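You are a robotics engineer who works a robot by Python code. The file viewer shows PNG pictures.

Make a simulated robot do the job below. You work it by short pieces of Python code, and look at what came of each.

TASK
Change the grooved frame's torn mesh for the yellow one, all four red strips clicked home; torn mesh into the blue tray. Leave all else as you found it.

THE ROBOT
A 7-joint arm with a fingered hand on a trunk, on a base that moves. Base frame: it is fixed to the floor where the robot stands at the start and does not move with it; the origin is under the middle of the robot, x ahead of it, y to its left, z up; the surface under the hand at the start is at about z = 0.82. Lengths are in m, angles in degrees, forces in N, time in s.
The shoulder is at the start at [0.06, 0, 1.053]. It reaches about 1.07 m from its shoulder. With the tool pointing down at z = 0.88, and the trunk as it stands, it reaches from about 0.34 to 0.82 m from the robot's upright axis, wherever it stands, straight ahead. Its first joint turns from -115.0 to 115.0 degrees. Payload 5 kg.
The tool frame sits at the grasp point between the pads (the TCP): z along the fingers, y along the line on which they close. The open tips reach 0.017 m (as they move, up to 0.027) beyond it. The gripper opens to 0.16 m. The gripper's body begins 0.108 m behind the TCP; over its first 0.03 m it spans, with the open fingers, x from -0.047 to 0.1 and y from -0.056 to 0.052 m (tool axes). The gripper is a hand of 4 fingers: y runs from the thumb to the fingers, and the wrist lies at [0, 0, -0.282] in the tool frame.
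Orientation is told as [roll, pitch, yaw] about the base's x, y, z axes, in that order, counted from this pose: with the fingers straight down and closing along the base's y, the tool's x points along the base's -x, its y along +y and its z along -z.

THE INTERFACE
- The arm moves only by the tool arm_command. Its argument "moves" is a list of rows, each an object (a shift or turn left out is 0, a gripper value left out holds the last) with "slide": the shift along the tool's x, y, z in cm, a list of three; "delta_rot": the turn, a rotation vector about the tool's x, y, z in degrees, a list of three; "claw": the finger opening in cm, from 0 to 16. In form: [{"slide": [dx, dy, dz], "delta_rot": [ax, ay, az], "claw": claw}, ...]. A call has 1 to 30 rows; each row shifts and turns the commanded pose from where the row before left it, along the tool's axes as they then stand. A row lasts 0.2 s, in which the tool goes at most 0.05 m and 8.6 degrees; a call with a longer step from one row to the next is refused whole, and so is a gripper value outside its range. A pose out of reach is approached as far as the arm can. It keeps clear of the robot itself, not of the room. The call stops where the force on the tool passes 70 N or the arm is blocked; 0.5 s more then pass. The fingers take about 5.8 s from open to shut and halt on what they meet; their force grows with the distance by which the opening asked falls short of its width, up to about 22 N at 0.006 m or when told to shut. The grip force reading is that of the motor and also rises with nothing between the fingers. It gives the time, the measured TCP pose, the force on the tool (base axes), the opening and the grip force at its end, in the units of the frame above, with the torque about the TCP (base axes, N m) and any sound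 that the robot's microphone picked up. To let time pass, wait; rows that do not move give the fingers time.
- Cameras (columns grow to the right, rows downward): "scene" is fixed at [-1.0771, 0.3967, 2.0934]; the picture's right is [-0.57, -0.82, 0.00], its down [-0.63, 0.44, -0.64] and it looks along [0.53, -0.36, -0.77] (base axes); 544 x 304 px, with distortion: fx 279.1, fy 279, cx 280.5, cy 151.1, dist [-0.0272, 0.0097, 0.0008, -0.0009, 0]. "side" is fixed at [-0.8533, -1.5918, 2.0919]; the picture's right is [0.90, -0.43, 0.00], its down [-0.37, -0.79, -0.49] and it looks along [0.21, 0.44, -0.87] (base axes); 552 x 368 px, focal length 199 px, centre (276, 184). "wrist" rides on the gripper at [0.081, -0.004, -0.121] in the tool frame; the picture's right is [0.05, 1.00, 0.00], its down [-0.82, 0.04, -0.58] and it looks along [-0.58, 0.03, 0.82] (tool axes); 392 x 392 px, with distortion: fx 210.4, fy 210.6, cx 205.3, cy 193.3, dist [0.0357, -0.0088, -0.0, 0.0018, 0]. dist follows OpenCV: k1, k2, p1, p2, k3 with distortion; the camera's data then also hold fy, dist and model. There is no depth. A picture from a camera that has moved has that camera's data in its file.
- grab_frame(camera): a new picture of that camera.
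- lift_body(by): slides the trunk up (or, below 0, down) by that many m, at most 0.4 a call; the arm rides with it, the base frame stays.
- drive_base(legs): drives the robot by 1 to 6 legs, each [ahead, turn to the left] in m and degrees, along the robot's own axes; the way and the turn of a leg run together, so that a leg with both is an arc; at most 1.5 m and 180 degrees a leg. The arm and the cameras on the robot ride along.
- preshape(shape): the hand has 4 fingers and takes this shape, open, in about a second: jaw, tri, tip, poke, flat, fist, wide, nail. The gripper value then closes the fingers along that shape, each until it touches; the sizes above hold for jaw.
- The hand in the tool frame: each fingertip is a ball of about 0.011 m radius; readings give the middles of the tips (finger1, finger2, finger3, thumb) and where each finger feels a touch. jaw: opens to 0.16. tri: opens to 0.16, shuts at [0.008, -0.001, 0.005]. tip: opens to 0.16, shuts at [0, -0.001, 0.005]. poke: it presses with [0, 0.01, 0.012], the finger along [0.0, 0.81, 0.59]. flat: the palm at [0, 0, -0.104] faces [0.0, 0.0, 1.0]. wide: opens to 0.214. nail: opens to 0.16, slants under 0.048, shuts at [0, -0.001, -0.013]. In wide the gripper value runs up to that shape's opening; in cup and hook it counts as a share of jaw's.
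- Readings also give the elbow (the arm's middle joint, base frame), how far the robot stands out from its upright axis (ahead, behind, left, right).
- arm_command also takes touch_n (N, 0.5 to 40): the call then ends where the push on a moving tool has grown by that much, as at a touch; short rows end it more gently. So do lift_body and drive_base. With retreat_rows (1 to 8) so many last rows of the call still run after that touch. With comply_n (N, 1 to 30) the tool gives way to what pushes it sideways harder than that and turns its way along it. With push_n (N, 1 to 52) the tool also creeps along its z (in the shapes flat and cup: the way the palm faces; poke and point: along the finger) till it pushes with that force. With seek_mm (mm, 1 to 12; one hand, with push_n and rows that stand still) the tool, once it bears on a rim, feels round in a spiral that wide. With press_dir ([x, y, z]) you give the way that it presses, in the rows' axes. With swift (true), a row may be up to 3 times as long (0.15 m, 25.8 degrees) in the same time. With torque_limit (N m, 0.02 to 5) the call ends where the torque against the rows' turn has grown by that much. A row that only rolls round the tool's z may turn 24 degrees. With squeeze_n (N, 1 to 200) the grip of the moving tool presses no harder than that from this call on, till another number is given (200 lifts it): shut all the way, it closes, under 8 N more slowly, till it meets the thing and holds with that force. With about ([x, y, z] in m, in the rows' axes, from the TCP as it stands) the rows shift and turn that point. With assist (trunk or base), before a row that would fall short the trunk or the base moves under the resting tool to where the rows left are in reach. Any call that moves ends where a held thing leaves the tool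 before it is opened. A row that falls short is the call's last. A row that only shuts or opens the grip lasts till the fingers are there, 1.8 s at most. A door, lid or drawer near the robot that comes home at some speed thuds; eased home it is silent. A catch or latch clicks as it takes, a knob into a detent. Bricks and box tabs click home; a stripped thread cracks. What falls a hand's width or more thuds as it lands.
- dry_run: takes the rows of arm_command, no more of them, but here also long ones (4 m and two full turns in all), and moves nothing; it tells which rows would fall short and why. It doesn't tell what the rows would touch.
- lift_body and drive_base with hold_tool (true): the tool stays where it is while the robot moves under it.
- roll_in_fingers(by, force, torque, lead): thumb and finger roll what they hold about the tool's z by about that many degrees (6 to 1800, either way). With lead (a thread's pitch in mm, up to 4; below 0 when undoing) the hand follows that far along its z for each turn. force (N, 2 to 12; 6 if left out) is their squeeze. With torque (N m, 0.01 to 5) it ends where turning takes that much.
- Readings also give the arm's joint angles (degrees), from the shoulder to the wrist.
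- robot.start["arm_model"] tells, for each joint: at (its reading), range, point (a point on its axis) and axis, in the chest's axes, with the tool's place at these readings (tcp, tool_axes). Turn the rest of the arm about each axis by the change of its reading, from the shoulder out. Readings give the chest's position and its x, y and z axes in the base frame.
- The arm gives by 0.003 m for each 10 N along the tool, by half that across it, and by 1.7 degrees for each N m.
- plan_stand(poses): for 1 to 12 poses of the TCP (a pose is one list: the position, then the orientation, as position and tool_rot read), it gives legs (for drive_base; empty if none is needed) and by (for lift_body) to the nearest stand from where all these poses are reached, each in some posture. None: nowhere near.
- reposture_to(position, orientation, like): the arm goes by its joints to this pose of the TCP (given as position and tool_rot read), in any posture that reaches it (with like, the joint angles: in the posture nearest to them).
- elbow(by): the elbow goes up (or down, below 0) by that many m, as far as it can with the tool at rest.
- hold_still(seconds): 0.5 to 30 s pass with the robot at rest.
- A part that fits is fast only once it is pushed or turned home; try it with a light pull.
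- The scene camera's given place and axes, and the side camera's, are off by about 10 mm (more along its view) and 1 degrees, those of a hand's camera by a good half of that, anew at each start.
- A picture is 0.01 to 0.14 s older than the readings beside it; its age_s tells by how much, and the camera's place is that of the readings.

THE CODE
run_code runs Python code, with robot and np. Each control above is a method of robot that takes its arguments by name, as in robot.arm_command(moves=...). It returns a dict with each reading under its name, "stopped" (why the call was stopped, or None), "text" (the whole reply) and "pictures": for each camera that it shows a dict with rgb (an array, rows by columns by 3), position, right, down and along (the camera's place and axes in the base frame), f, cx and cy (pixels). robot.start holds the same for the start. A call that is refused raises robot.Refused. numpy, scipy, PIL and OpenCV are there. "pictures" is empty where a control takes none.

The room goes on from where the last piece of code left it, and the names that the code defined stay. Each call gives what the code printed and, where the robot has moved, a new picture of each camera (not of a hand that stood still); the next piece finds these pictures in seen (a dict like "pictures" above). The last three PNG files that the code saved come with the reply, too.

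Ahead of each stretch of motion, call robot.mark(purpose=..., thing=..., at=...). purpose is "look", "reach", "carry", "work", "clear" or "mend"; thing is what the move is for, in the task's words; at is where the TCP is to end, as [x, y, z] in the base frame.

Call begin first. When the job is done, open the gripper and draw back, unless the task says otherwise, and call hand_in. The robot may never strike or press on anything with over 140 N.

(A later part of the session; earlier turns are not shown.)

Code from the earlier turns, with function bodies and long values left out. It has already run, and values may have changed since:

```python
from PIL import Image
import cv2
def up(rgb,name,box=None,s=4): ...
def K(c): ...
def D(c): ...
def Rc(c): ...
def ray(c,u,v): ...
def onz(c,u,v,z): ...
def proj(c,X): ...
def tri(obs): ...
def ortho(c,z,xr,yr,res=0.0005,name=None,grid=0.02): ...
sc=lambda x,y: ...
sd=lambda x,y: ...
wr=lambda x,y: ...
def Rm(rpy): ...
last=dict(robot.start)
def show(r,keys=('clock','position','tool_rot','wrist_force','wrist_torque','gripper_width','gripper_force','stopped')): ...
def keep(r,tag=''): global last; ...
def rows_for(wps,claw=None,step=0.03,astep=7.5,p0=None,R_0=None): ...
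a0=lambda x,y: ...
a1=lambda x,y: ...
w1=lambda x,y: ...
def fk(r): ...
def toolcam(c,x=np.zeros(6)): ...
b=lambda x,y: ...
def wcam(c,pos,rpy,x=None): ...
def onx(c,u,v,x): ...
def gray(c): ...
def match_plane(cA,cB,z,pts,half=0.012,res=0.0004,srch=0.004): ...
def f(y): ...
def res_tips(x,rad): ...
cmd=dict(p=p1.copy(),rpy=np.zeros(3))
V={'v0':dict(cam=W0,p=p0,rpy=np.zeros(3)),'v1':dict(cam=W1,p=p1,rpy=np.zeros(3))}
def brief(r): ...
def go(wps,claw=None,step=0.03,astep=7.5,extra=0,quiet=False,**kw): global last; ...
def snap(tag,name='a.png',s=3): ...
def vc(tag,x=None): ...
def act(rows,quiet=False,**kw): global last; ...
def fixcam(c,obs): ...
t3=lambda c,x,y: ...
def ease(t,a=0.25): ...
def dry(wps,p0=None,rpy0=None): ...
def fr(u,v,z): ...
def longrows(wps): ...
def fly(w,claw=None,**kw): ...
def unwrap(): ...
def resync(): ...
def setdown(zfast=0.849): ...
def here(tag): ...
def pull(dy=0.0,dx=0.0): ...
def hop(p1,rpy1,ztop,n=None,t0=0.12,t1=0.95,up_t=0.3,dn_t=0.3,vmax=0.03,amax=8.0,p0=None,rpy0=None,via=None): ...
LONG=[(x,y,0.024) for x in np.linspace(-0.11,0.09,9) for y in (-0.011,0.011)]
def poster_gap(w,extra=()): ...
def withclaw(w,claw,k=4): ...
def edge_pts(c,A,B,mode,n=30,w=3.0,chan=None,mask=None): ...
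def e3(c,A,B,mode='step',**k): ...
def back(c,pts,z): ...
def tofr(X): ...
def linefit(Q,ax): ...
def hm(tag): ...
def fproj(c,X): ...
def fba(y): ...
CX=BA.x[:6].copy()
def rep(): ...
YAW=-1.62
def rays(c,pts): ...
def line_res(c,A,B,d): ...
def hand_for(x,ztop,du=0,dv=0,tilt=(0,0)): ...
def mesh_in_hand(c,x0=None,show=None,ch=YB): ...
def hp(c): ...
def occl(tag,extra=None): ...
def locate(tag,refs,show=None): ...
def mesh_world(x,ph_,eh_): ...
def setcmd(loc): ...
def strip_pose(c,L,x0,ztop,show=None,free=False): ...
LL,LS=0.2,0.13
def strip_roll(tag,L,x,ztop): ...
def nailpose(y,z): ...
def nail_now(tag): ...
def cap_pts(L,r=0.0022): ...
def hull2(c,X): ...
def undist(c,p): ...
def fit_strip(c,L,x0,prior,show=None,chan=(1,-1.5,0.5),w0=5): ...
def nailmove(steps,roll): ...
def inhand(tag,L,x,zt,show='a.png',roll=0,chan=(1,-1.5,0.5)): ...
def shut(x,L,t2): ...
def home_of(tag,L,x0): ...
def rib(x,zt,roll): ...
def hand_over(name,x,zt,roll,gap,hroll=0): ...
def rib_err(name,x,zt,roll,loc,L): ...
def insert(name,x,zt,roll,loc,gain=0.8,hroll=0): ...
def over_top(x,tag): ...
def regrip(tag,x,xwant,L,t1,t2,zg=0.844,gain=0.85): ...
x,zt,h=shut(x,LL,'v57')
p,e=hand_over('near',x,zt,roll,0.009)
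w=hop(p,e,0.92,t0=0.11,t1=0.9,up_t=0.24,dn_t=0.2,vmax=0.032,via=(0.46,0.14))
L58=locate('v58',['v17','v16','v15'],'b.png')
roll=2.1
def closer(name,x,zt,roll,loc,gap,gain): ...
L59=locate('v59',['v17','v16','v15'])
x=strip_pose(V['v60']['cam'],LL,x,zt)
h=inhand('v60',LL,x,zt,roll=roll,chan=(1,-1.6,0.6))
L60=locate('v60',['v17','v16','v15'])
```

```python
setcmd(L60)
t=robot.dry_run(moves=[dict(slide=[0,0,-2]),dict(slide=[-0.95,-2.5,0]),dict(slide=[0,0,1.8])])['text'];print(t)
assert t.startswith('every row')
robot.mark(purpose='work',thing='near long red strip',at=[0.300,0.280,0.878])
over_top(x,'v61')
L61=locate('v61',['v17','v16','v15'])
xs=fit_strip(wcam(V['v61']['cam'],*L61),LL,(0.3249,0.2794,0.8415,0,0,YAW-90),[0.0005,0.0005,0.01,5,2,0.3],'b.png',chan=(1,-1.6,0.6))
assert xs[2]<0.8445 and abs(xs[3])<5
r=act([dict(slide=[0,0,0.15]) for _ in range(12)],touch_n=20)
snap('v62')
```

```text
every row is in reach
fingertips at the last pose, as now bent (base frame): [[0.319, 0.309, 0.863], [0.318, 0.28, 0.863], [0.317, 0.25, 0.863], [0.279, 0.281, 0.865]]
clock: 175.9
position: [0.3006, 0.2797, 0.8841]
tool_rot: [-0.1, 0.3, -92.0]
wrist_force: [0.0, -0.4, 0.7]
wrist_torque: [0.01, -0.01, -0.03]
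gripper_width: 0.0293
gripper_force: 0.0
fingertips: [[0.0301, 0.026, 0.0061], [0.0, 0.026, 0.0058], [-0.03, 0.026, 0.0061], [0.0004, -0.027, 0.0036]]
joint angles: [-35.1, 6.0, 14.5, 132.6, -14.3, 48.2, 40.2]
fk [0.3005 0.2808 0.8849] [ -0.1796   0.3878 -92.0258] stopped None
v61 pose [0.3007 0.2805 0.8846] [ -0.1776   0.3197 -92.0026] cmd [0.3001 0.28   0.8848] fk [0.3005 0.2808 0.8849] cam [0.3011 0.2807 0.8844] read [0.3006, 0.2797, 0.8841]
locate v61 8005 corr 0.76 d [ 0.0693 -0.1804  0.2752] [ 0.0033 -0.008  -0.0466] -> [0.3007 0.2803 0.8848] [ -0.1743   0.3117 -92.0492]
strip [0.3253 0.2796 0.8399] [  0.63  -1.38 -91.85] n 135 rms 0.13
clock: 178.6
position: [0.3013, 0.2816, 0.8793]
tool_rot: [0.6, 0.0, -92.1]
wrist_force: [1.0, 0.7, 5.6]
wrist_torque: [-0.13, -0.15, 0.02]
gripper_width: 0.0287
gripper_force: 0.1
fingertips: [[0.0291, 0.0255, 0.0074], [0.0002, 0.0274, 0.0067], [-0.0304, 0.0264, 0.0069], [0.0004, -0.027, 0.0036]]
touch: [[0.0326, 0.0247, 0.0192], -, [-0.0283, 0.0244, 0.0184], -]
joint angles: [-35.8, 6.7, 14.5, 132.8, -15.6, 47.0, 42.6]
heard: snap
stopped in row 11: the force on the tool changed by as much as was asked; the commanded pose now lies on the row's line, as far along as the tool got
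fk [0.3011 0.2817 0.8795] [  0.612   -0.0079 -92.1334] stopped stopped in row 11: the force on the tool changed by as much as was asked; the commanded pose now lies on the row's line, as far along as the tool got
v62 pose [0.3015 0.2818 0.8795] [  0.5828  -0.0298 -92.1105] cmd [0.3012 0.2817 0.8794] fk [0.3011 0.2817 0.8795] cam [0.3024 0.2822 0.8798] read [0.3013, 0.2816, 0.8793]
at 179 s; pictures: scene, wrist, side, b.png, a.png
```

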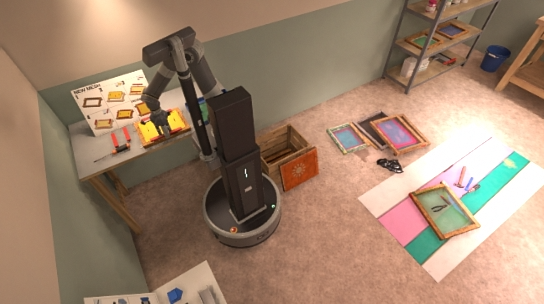

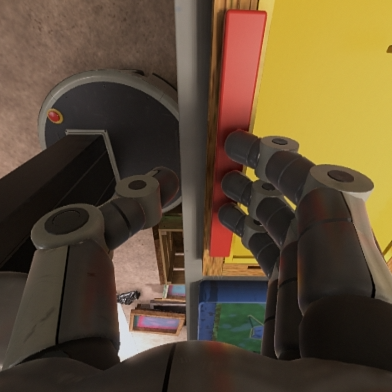

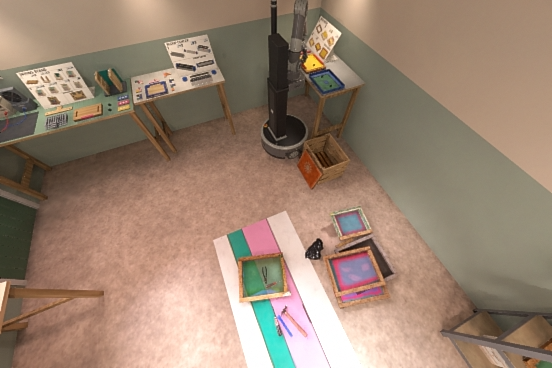

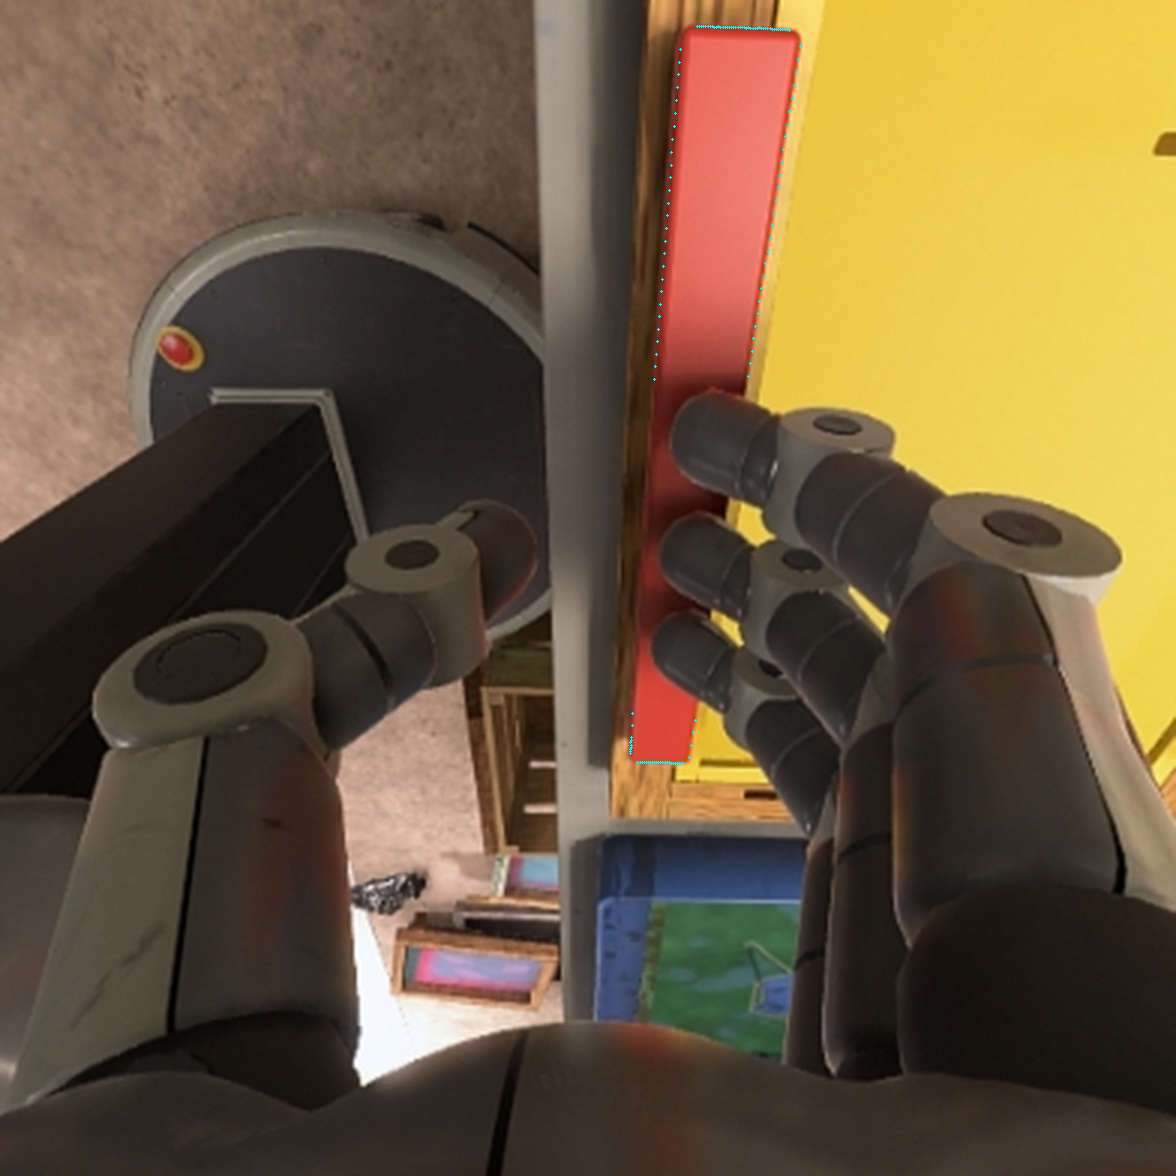

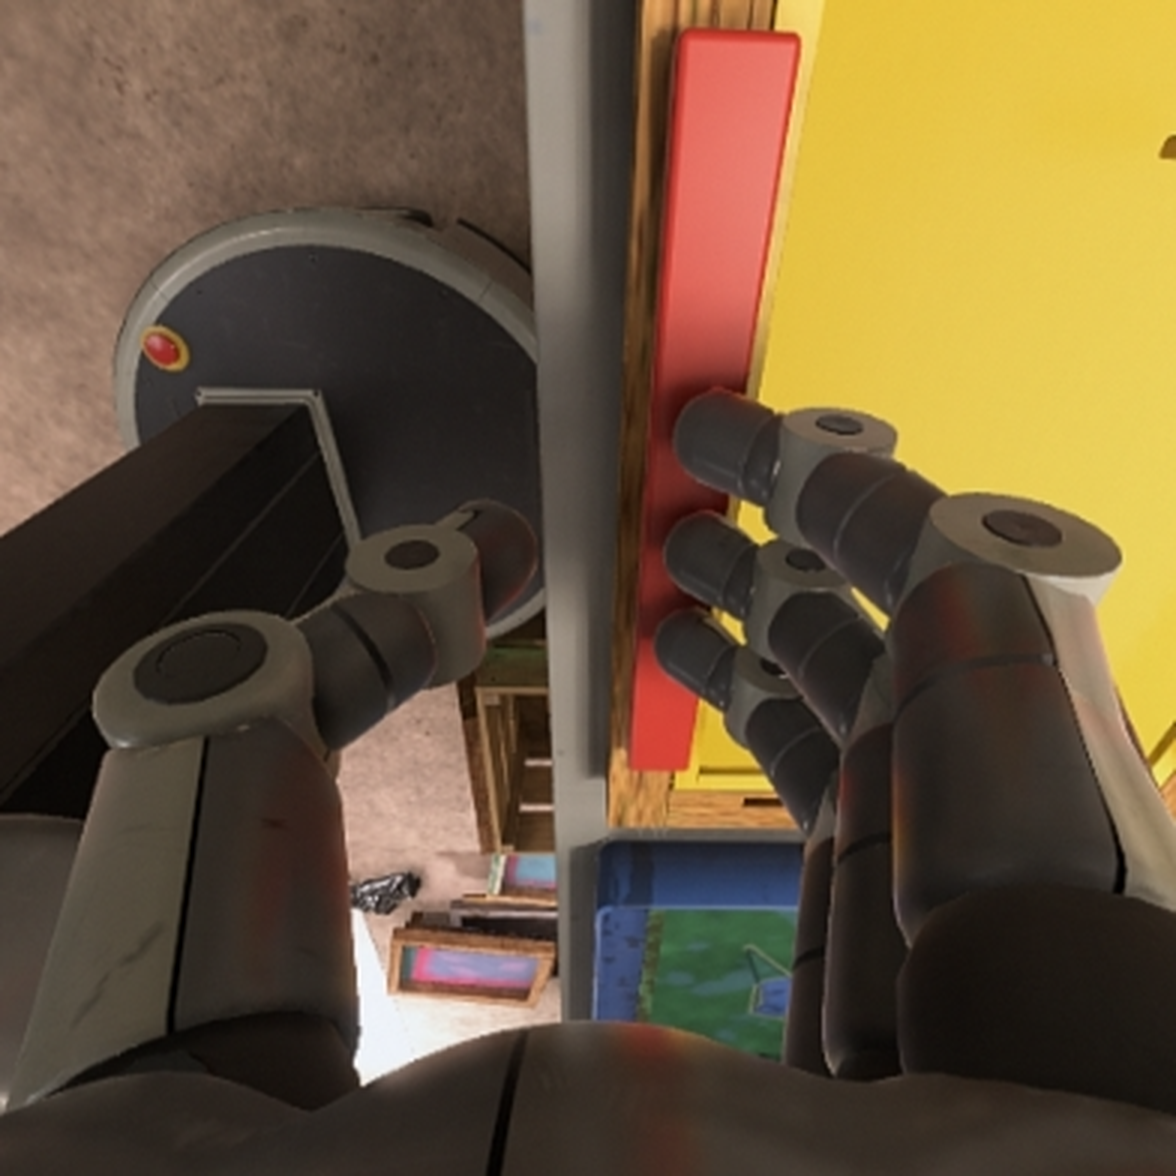

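```python
cmd['p']=np.array([0.3008,0.2805,0.8775]);cmd['rpy']=np.array([0.1,0.2,-92.05])
robot.mark(purpose='reach',thing='right short red strip',at=[0.514,0.561,0.844])
w=hop((0.5128,0.5607,0.872),(0,0,-181.5),0.92,t0=0.1,t1=0.92,up_t=0.24,dn_t=0.28,vmax=0.032)
print(poster_gap(w),[a[0].round(3).tolist() for a in w]);dry(w)
assert poster_gap(w)>0.015
r=fly(withclaw(w,3.2,1))
C63=snap('v63',None)
x=strip_pose(V['v63']['cam'],LS,(-0.033,0,0),V['v63']['p'][2]-0.840,'a.png')
```

```text
0.0306 [[0.301, 0.28, 0.893], [0.301, 0.281, 0.906], [0.305, 0.285, 0.915], [0.313, 0.297, 0.92], [0.327, 0.316, 0.92], [0.346, 0.34, 0.92], [0.365, 0.365, 0.92], [0.384, 0.391, 0.92], [0.403, 0.416, 0.92], [0.423, 0.441, 0.92], [0.442, 0.467, 0.92], [0.461, 0.492, 0.92], [0.48, 0.517, 0.92], [0.496, 0.538, 0.916], [0.506, 0.552, 0.904], [0.512, 0.56, 0.888], [0.513, 0.561, 0.876], [0.513, 0.561, 0.872]]
18 every row is in reach
fingertips at the last pose, as now bent (base frame): [[0.542, 0.533, 0.864], [0.512, 0.533, 0.864], [0.482, 0.535, 0.864], [0.513, 0.587, 0.867]]
clock: 182.6
position: [0.5114, 0.5596, 0.8698]
tool_rot: [0.0, -0.2, 178.6]
wrist_force: [0.5, 0.2, 0.3]
wrist_torque: [0.02, 0.04, -0.03]
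gripper_width: 0.0313
gripper_force: 0.1
fingertips: [[0.0295, 0.0271, 0.0079], [-0.0006, 0.0274, 0.0063], [-0.0309, 0.0262, 0.006], [-0.0001, -0.0292, 0.0044]]
joint angles: [-51.7, 54.1, -1.4, 55.7, -22.5, 83.4, 117.8]
fk [0.5106 0.5604 0.8706] [ -0.0667  -0.3222 178.5449] stopped None
v63 pose [0.5112 0.5603 0.8703] [ -0.0605  -0.3021 178.5865] cmd [0.5128 0.5607 0.872 ] fk [0.5106 0.5604 0.8706] cam [0.5123 0.5606 0.87  ] read [0.5114, 0.5596, 0.8698]
strip in tool: x -30.90 y -0.82 mm yaw 0.08  y at tcp -0.78 [0.06, -0.07, 0.02, -0.02, -0.26, 0.2, 0.06]
at 183 s; pictures: scene, wrist, side, a.png
```

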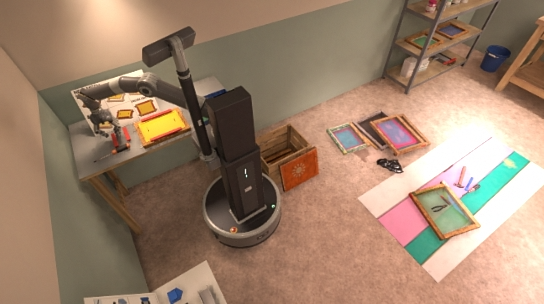

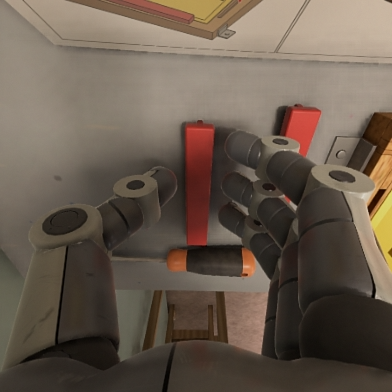

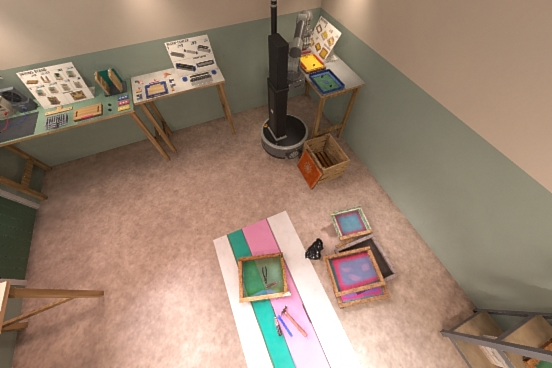

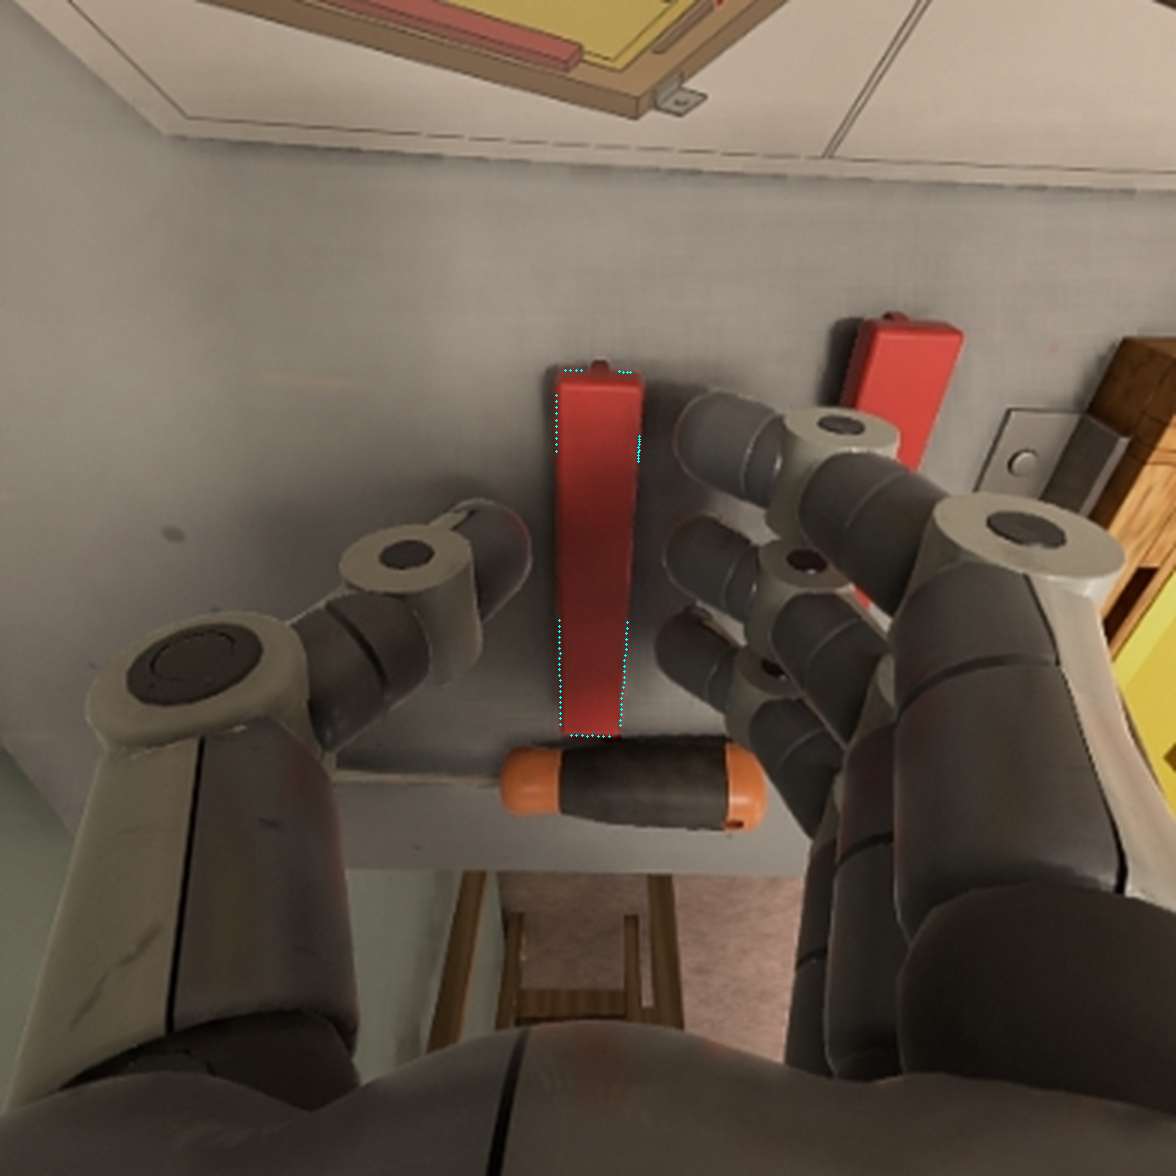

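```python
def regrip(tag,x,xwant,L,t1,t2,zg=0.844,gain=0.85):
    v=V[tag];setcmd((v['p'],v['rpy']));R=Rm(v['rpy']);e=cmd['rpy'].copy();e[2]-=np.degrees(x[2])*0.7;e[:2]*=0.5
    d=R@np.array([x[0]-xwant,x[1]-x[0]*x[2]+0.0001,v['p'][2]-0.84])*gain;p=cmd['p']+d
    r=go([((p[0],p[1],cmd['p'][2]-0.008),e,None,0.005),((p[0],p[1],zg+0.002),e,None,0.005),((p[0],p[1],zg),e,None,0.002)],quiet=True)
    snap(t1,None);x=strip_pose(V[t1]['cam'],L,(xwant,0,0),V[t1]['p'][2]-0.840,'a.png')
    if not(abs(x[1]-x[0]*x[2]+0.0001)<0.0009 and -0.002<V[t1]['p'][2]-zg<0.0008): print('not closed: off centre');return x,None,None
    return shut(x,L,t2)
def rib_roll(tag,x,zt,name='b.png'):
    c=V[tag]['cam'];tc=toolcam(c,CX);xe=x[0]+0.065+0.0004;yc=x[1]+0.065*x[2]
    ys=np.arange(-0.016,0.016,0.00005);zs_=np.arange(-0.004,0.026,0.00005)+zt
    Y,Zz=np.meshgrid(ys,zs_);p=fproj(tc,np.stack([np.full(Y.size,xe),yc+Y.ravel(),Zz.ravel()],1))
    im=cv2.remap(c['rgb'],p[:,0].reshape(Y.shape).astype(np.float32),p[:,1].reshape(Y.shape).astype(np.float32),cv2.INTER_CUBIC)
    a=(im.astype(float)@[1,-1.5,0.5])[(zs_-zt>0.0165)&(zs_-zt<0.019)].mean(0);k=np.abs(ys)<0.007;a=a[k];a=np.clip(a-(a.max()*0.35+np.percentile(a,25)*0.65),0,None)
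    off=(a*ys[k]).sum()/a.sum();print(tag,'rib offset %.2f mm -> roll %.1f'%(off*1e3,np.degrees(off/0.0145)))
    im[:,len(ys)//2]=(0,255,255)
    if name: Image.fromarray(im).save(name)
    return np.degrees(off/0.0145)
x,zt,h=regrip('v63',x,-0.031,LS,'v64','v65')
rib_roll('v64',strip_pose(V['v64']['cam'],LS,x,V['v64']['p'][2]-0.84),V['v64']['p'][2]-0.84,None)
if zt: rib_roll('v65',x,zt)
```

```text
v64 pose [0.5119 0.56   0.8446] [  0.0881  -0.036  178.2744] cmd [0.5112 0.5609 0.844 ] fk [0.5119 0.56   0.8446] cam [0.512  0.5596 0.8447] read [0.5116, 0.5602, 0.8442]
strip in tool: x -31.67 y -0.36 mm yaw -0.23  y at tcp -0.49 [0.0, -0.01, 0.05, -0.04, 0.58, -0.08, -0.29]
clock: 186.0
position: [0.5117, 0.5604, 0.8442]
tool_rot: [0.1, -0.1, 178.3]
wrist_force: [-0.6, 0.0, -0.6]
mean force: [0.21, 0.0, 0.08]
wrist_torque: [-0.01, 0.0, -0.01]
gripper_width: 0.0171
gripper_force: 21.9
fingertips: [[0.0303, 0.0178, 0.0059], [0.0002, 0.0194, 0.0053], [-0.03, 0.0198, 0.0058], [0.0002, -0.021, 0.0043]]
touch: [[0.0303, 0.0102, 0.006], [0.0002, 0.0102, 0.0055], [-0.0291, 0.0108, 0.0058], [-0.0003, -0.011, 0.0041]]
joint angles: [-51.8, 55.6, -1.5, 56.8, -21.5, 80.0, 119.5]
fk [0.512  0.5601 0.8445] [  0.0682   0.0273 178.2012] stopped None
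v65 pose [0.5119 0.5601 0.8445] [  0.0866  -0.0319 178.2747] cmd [0.5112 0.5609 0.844 ] fk [0.512  0.5601 0.8445] cam [0.512  0.5597 0.8448] read [0.5117, 0.5604, 0.8442]
strip in tool: x -31.85 y 0.09 mm yaw -0.78  y at tcp -0.35 [-0.01, 0.01, 0.1, -0.09, 0.5, -0.01, -0.33]
strip [ 0.0317 -0.0009 -0.024 ] [-3.62 -0.54  0.78] n 81 rms 0.26
strip in tool: x -31.67 y -0.36 mm yaw -0.23  y at tcp -0.48 [0.0, -0.01, 0.07, -0.06, 0.58, -0.08, -0.29]
v64 rib offset 0.17 mm -> roll 0.7
v65 rib offset -0.24 mm -> roll -0.9
at 186 s; pictures: scene, wrist, side, a.png, b.png
```

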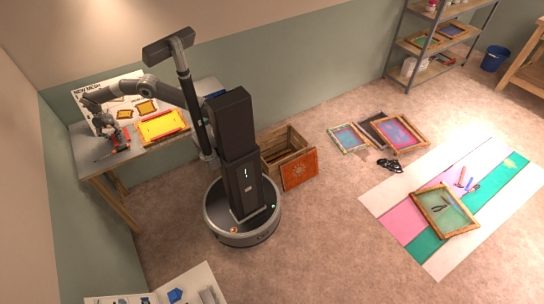

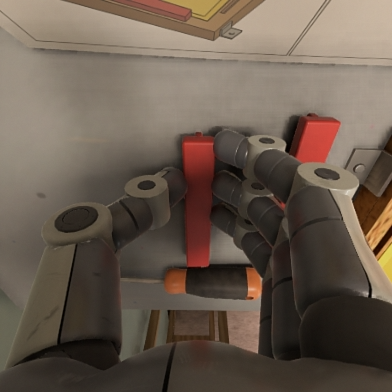

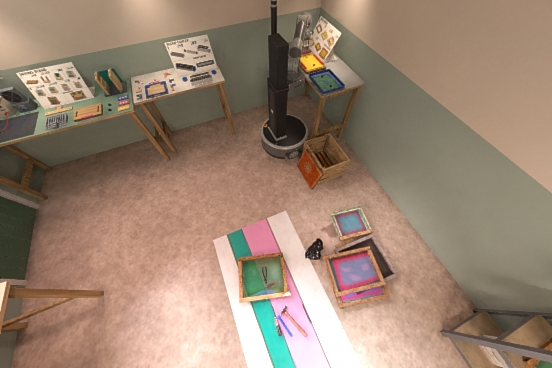

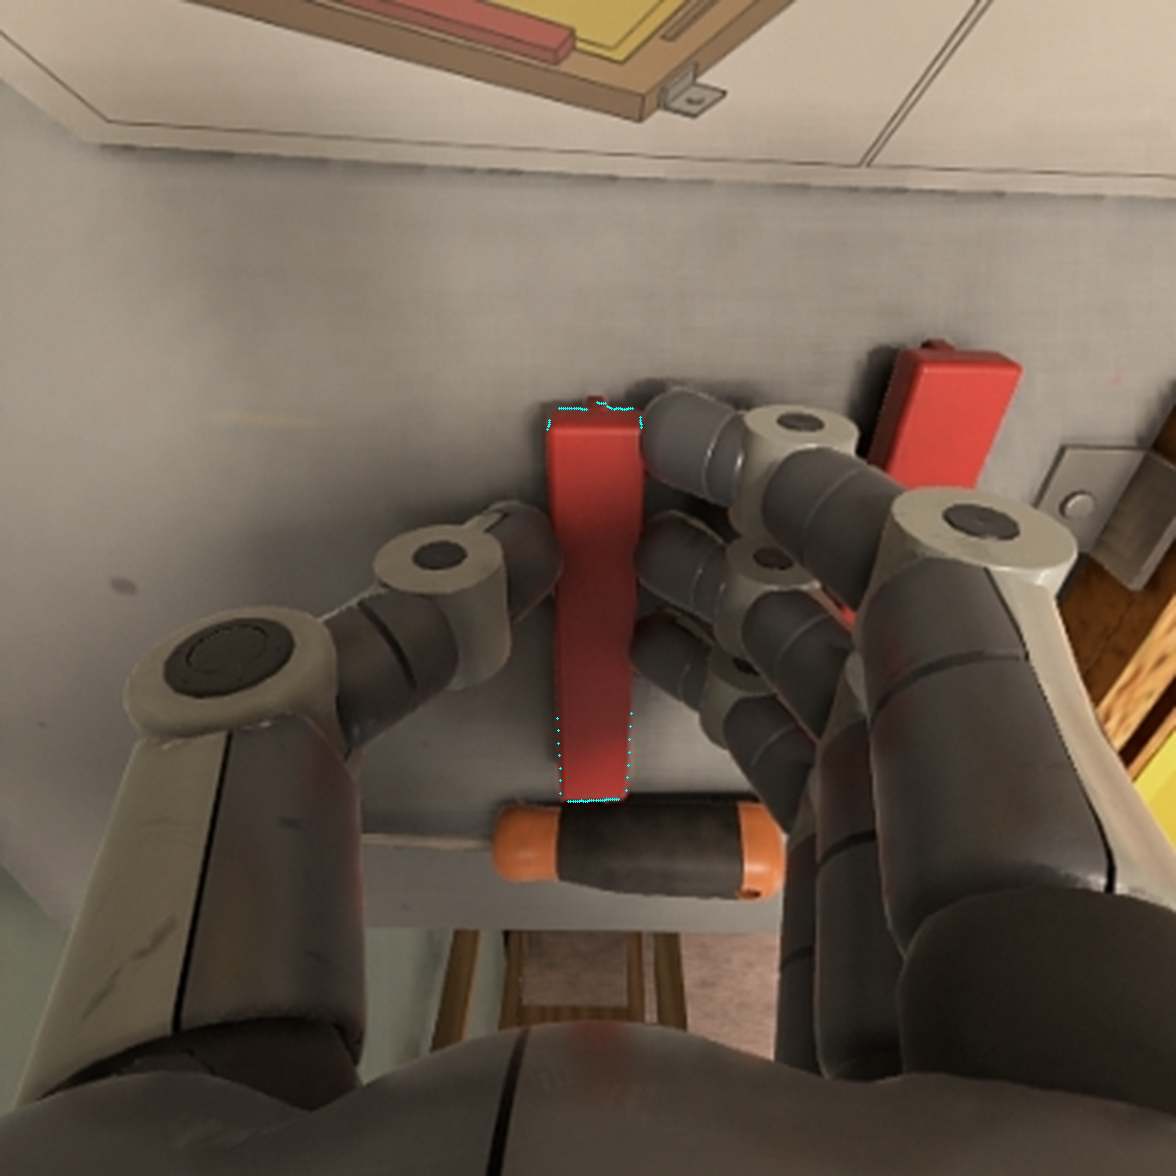

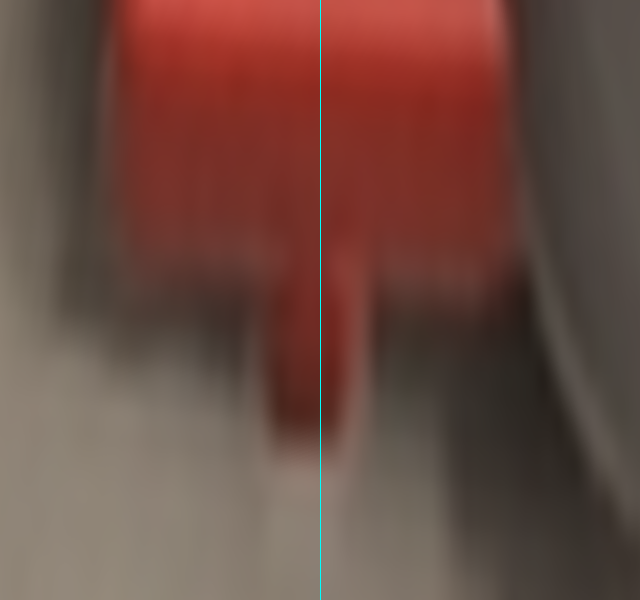

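```python
roll=-2.0
p,e=hand_over('right',x,zt,roll,0.010);print(p,e)
robot.mark(purpose='carry',thing='right short red strip',at=[float(p[0]),float(p[1]),0.867])
setcmd((V['v65']['p'],V['v65']['rpy']))
w=hop(p,e,0.922,t0=0.11,t1=0.89,up_t=0.24,dn_t=0.2,vmax=0.033)
print(poster_gap(w),[a[0].round(3).tolist() for a in w]);dry(w)
assert poster_gap(w)>0.015
r=fly(w,extra=1)
snap('v66',None);x=strip_pose(V['v66']['cam'],LS,x,zt,'a.png');h=inhand('v66',LS,x,zt,None,roll=roll,chan=(1,-1.6,0.6));rib_roll('v66',x,zt)
L66=locate('v66',['v11','v10','v9'])
rib_err('right',x,zt,roll,L66,LS)
```

```text
[0.4552 0.1415 0.8828] [   0.        0.     -182.4025]
0.029 [[0.512, 0.56, 0.867], [0.512, 0.56, 0.888], [0.512, 0.559, 0.905], [0.511, 0.551, 0.916], [0.509, 0.535, 0.922], [0.505, 0.512, 0.922], [0.501, 0.481, 0.922], [0.497, 0.448, 0.922], [0.492, 0.416, 0.922], [0.488, 0.383, 0.922], [0.484, 0.351, 0.922], [0.479, 0.318, 0.922], [0.475, 0.286, 0.922], [0.47, 0.253, 0.922], [0.466, 0.221, 0.922], [0.462, 0.19, 0.922], [0.459, 0.167, 0.922], [0.456, 0.151, 0.921], [0.455, 0.143, 0.914], [0.455, 0.142, 0.899], [0.455, 0.142, 0.887], [0.455, 0.142, 0.883]]
22 every row is in reach
fingertips at the last pose, as now bent (base frame): [[0.485, 0.123, 0.877], [0.455, 0.123, 0.877], [0.425, 0.124, 0.877], [0.457, 0.163, 0.879]]
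clock: 190.9
position: [0.4566, 0.142, 0.8833]
tool_rot: [0.3, 0.0, 178.0]
wrist_force: [0.2, -0.2, -0.1]
wrist_torque: [-0.02, 0.01, 0.0]
gripper_width: 0.0171
gripper_force: 22.3
fingertips: [[0.0303, 0.0178, 0.0059], [0.0002, 0.0194, 0.0053], [-0.03, 0.0198, 0.0058], [0.0002, -0.021, 0.0043]]
touch: [[0.0306, 0.0102, 0.0053], [0.001, 0.0092, 0.0053], [-0.0302, 0.0112, 0.0057], [-0.0002, -0.011, 0.0041]]
joint angles: [-27.4, 12.6, -8.3, 124.1, -10.9, 50.7, 96.4]
fk [0.4556 0.1418 0.883 ] [  0.1435  -0.0151 177.8007] stopped None
v66 pose [0.4561 0.1419 0.883 ] [  0.2111  -0.0489 177.8903] cmd [0.4552 0.1415 0.8828] fk [0.4556 0.1418 0.883 ] cam [0.4566 0.1419 0.8827] read [0.4566, 0.142, 0.8833]
strip in tool: x -31.86 y -0.01 mm yaw -0.85  y at tcp -0.48 [0.0, 0.0, 0.12, -0.13, 0.02, 0.14, -0.15]
strip [ 0.0319 -0.0013 -0.0245] [-3.86 -0.3   0.99] n 80 rms 0.20
v66 rib offset -0.58 mm -> roll -2.3
locate v66 17596 corr 0.95 d [-0.3027 -0.0983 -0.1455] [ 0.0017  0.0046 -0.0082] -> [0.4558 0.1418 0.8828] [  0.2128  -0.0443 177.8821]
rib off (u,v) mm [0.5805 0.1095] yaw 0.35 (ends 0.39 mm) rib bottom above frame 10.0
at 191 s; pictures: scene, wrist, side, a.png, b.png
```

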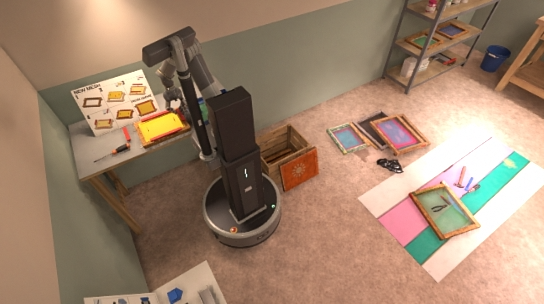

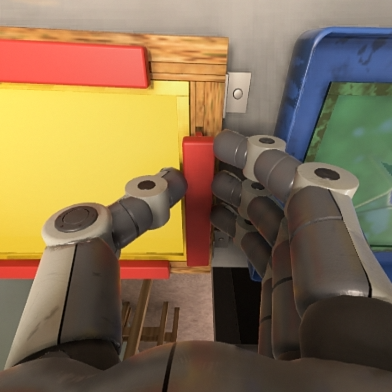

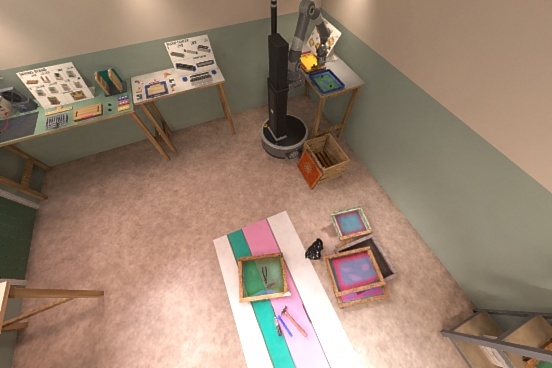

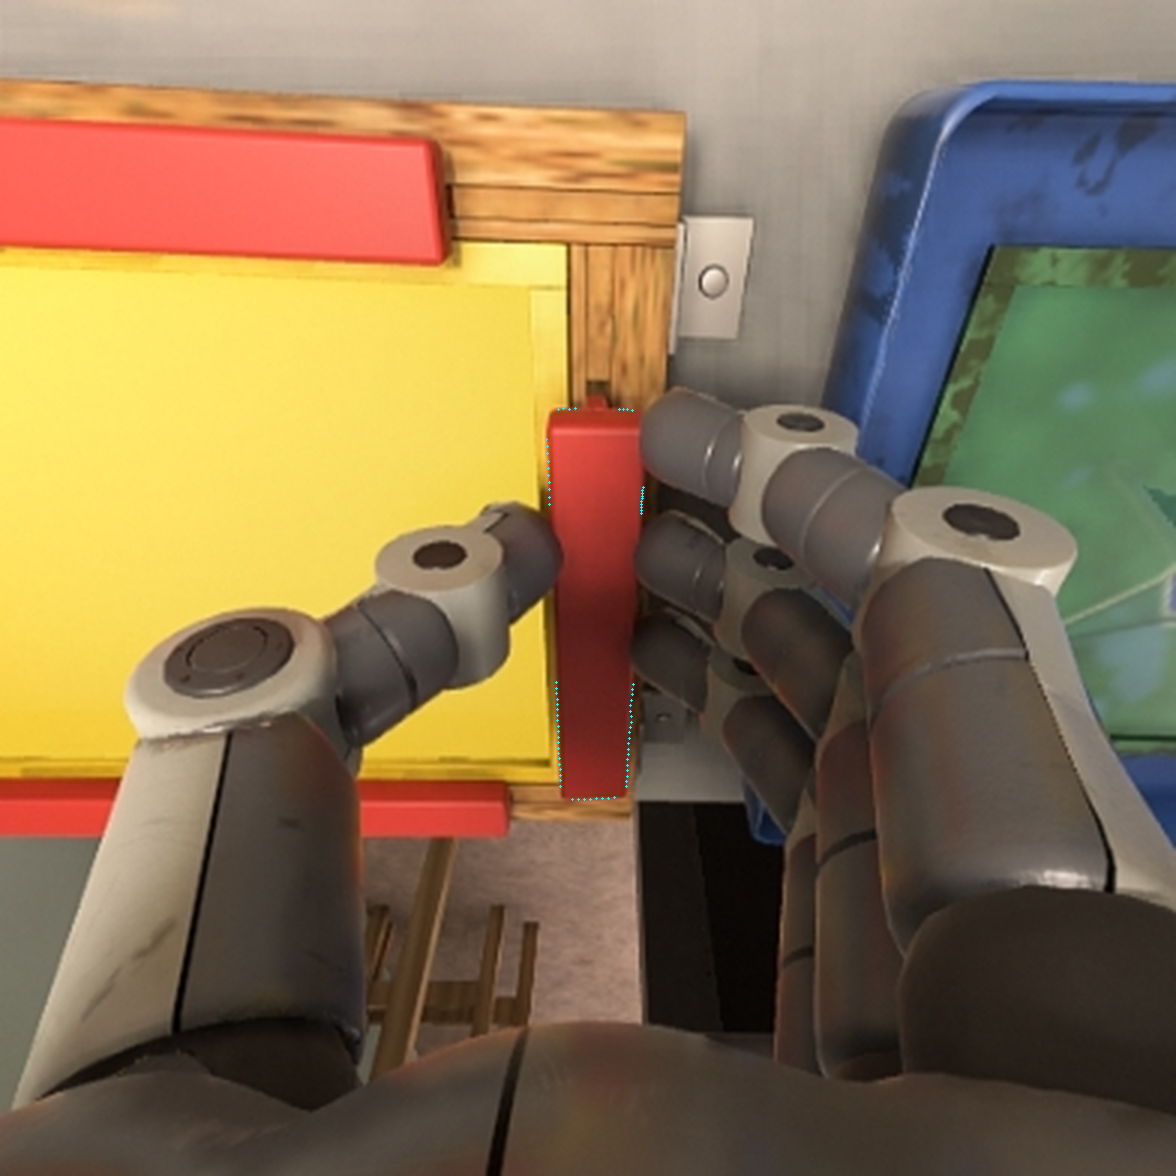

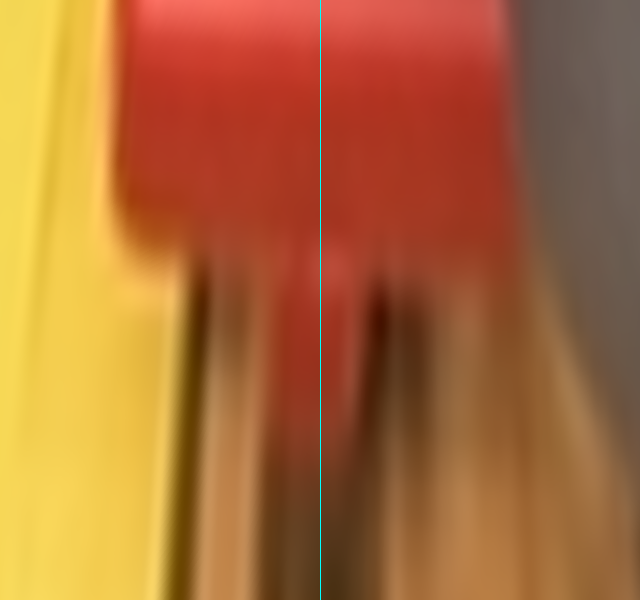

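```python
roll=-2.6;refs=['v11','v10','v9']
closer('right',x,zt,roll,L66,0.0042,0.75)
snap('v67',None);x=strip_pose(V['v67']['cam'],LS,x,zt)
L67=locate('v67',refs);rib_err('right',x,zt,roll,L67,LS)
r=insert('right',x,zt,roll,L67,gain=0.85)
snap('v68',None);x=strip_pose(V['v68']['cam'],LS,x,zt,'a.png')
L68=locate('v68',refs);rib_err('right',x,zt,roll,L68,LS)
```

```text
v67 pose [0.4551 0.1415 0.8773] [  0.169   -0.0838 177.3703] cmd [0.4553 0.1414 0.877 ] fk [0.4547 0.1415 0.8772] cam [0.4562 0.1413 0.8781] read [0.455, 0.1419, 0.8766]
strip in tool: x -31.90 y -0.13 mm yaw -0.60  y at tcp -0.46 [-0.06, 0.08, 0.12, -0.16, 0.37, -0.05, -0.23]
locate v67 18782 corr 0.94 d [ 0.302  -0.5939 -0.0913] [ 0.003   0.0117 -0.0225] -> [0.4554 0.141  0.8772] [  0.172   -0.0722 177.3478]
rib off (u,v) mm [ 0.1804 -0.1222] yaw -0.44 (ends -0.50 mm) rib bottom above frame 4.4
clock: 194.9
position: [0.456, 0.142, 0.8658]
tool_rot: [0.1, 0.1, 177.8]
wrist_force: [-0.4, -0.8, 1.1]
wrist_torque: [0.03, -0.01, -0.02]
gripper_width: 0.0171
gripper_force: 22.3
fingertips: [[0.03, 0.0187, 0.0072], [0.0002, 0.0194, 0.0053], [-0.03, 0.0198, 0.0058], [0.0002, -0.021, 0.0043]]
touch: [[0.0301, 0.0102, 0.0066], [0.0007, 0.0102, 0.0058], [-0.03, 0.0114, 0.0057], [-0.0002, -0.0117, 0.005]]
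joint angles: [-27.2, 14.3, -8.1, 124.9, -9.6, 47.7, 96.9]
stopped in row 13: the force on the tool changed by as much as was asked; the commanded pose now lies on the row's line, as far along as the tool got
fk [0.4552 0.1419 0.8664] [  0.1084   0.0262 177.8121] stopped stopped in row 13: the force on the tool changed by as much as was asked; the commanded pose now lies on the row's line, as far along as the tool got
v68 pose [0.4555 0.1422 0.8663] [  0.1104   0.0332 177.8431] cmd [0.4555 0.142  0.8662] fk [0.4552 0.1419 0.8664] cam [0.4558 0.1429 0.8666] read [0.456, 0.142, 0.8658]
strip in tool: x -32.06 y -0.15 mm yaw -0.53  y at tcp -0.45 [-0.02, 0.03, 0.14, -0.16, 0.39, -0.04, -0.25]
locate v68 19852 corr 0.92 d [-0.1184 -0.4049  0.1316] [-0.0023 -0.007   0.0052] -> [0.4554 0.1418 0.8664] [  0.1082   0.0262 177.8483]
rib off (u,v) mm [0.0238 0.4769] yaw -0.00 (ends -0.00 mm) rib bottom above frame -6.4
at 195 s; pictures: scene, wrist, side, a.png
```

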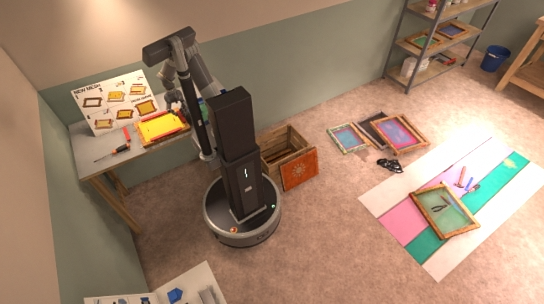

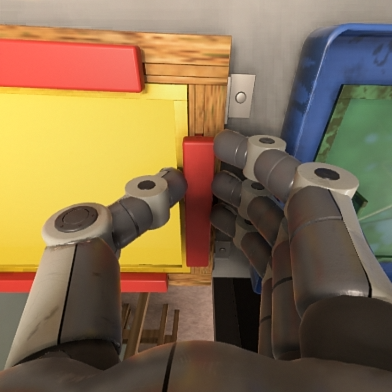

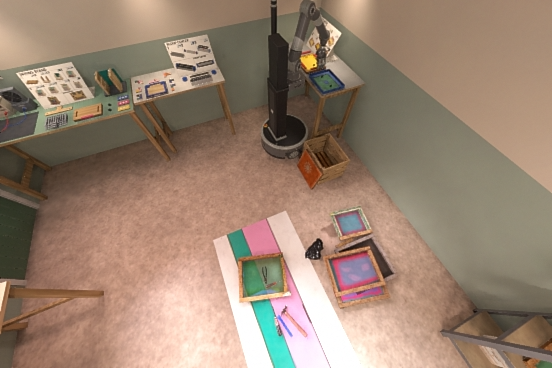

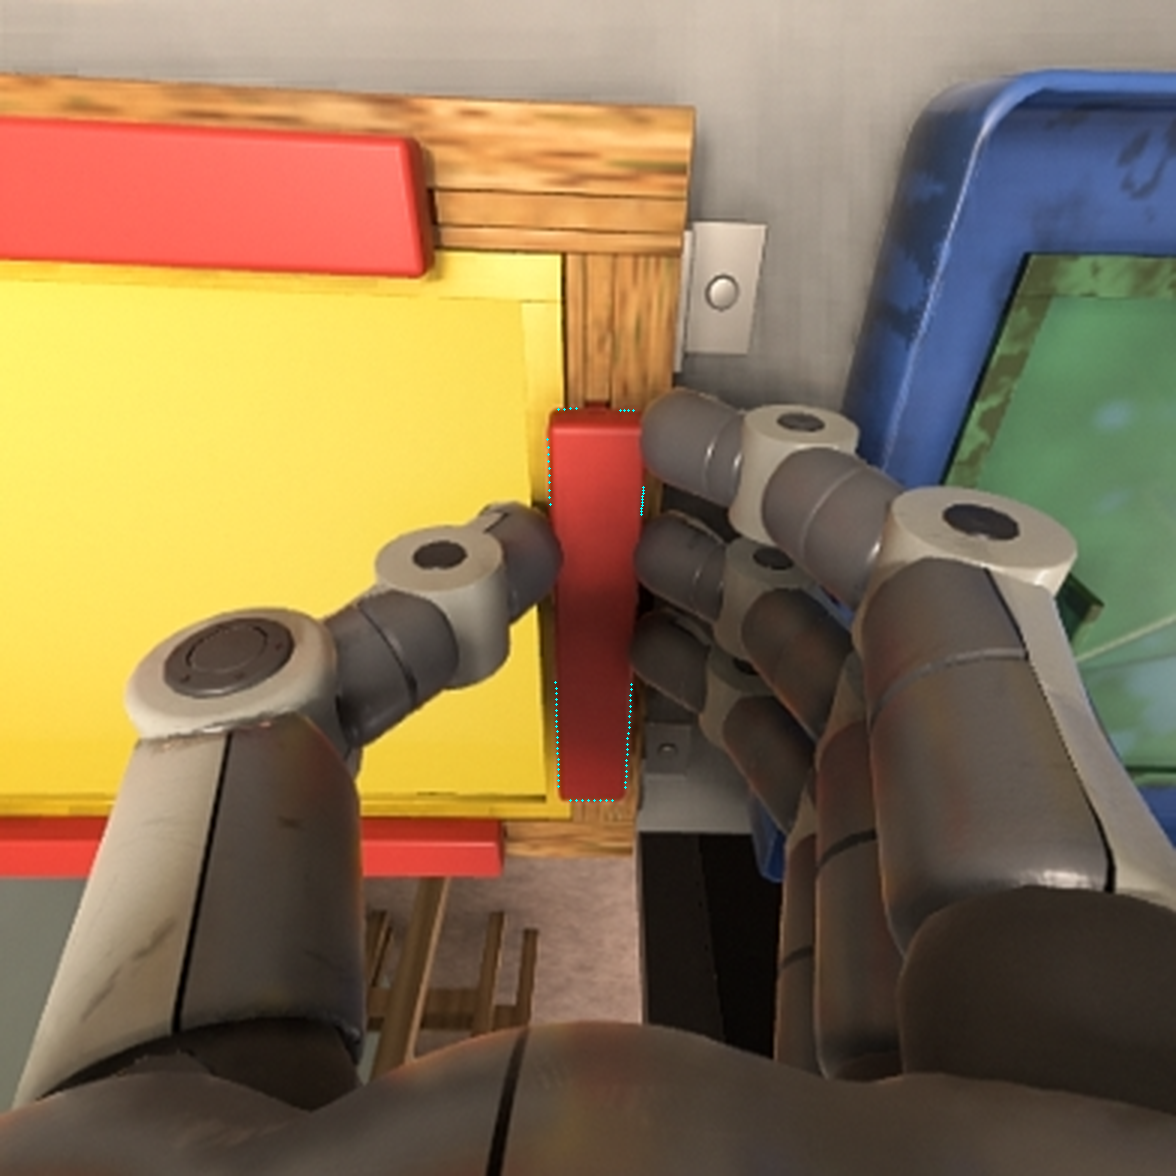

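```python
setcmd(L68)
robot.mark(purpose='work',thing='right short red strip',at=[0.454,0.167,0.878])
over_top(np.array([-0.002,-0.0005,0]),'v69')
L69=locate('v69',refs)
xs=fit_strip(wcam(V['v69']['cam'],*L69),LS,(0.424,0.1433,0.8410,0,0,YAW),[0.0005,0.0005,0.01,5,2,0.3],'b.png',chan=(1,-1.6,0.6))
assert xs[2]<0.8445 and abs(xs[3])<6 and 'touch' not in last['text']
r=act([dict(slide=[0,0,0.15]) for _ in range(12)],touch_n=20)
snap('v70')
```

```text
clock: 198.1
position: [0.455, 0.1658, 0.8832]
tool_rot: [0.2, 0.1, 177.9]
wrist_force: [-0.1, 0.8, 0.2]
wrist_torque: [0.0, -0.01, 0.01]
gripper_width: 0.0303
gripper_force: 0.0
fingertips: [[0.0295, 0.0251, 0.0053], [0.0005, 0.0265, 0.0062], [-0.0295, 0.0253, 0.0067], [-0.0001, -0.0283, 0.0038]]
joint angles: [-29.6, 13.4, -7.3, 122.8, -11.4, 51.4, 99.6]
fk [0.4537 0.1659 0.8836] [  0.2642  -0.0903 177.824 ] stopped None
v69 pose [0.4546 0.166  0.8838] [  0.2314   0.005  177.8593] cmd [0.4543 0.1666 0.8844] fk [0.4537 0.1659 0.8836] cam [0.4558 0.1665 0.8847] read [0.455, 0.1658, 0.8832]
locate v69 20380 corr 0.88 d [-0.0988  0.2628  0.3703] [-0.0001 -0.0205  0.0405] -> [0.4545 0.1663 0.8841] [  0.2313  -0.0155 177.8998]
strip [0.424  0.143  0.8418] [ 0.28  0.1  -1.8 ] n 73 rms 0.23
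clock: 200.8
position: [0.4546, 0.1671, 0.8792]
tool_rot: [0.7, 0.0, 177.8]
wrist_force: [-0.2, -0.7, 6.0]
wrist_torque: [-0.13, -0.05, -0.03]
gripper_width: 0.0299
gripper_force: 0.1
fingertips: [[0.0306, 0.0271, 0.0071], [0.0006, 0.0263, 0.0078], [-0.0301, 0.0276, 0.0068], [-0.0001, -0.0283, 0.0038]]
touch: [[0.0293, 0.0244, 0.0185], [-0.0004, 0.025, 0.0196], -, -]
joint angles: [-30.0, 14.1, -7.4, 122.6, -11.7, 51.0, 100.4]
heard: snap
stopped in row 11: the force on the tool changed by as much as was asked; the commanded pose now lies on the row's line, as far along as the tool got
fk [0.4547 0.1667 0.8795] [  0.6852  -0.0576 177.7579] stopped stopped in row 11: the force on the tool changed by as much as was asked; the commanded pose now lies on the row's line, as far along as the tool got
v70 pose [0.4548 0.167  0.8796] [  0.7234  -0.072  177.7591] cmd [0.4547 0.1669 0.8794] fk [0.4547 0.1667 0.8795] cam [0.4549 0.1673 0.8803] read [0.4546, 0.1671, 0.8792]
at 201 s; pictures: scene, wrist, side, b.png, a.png
```

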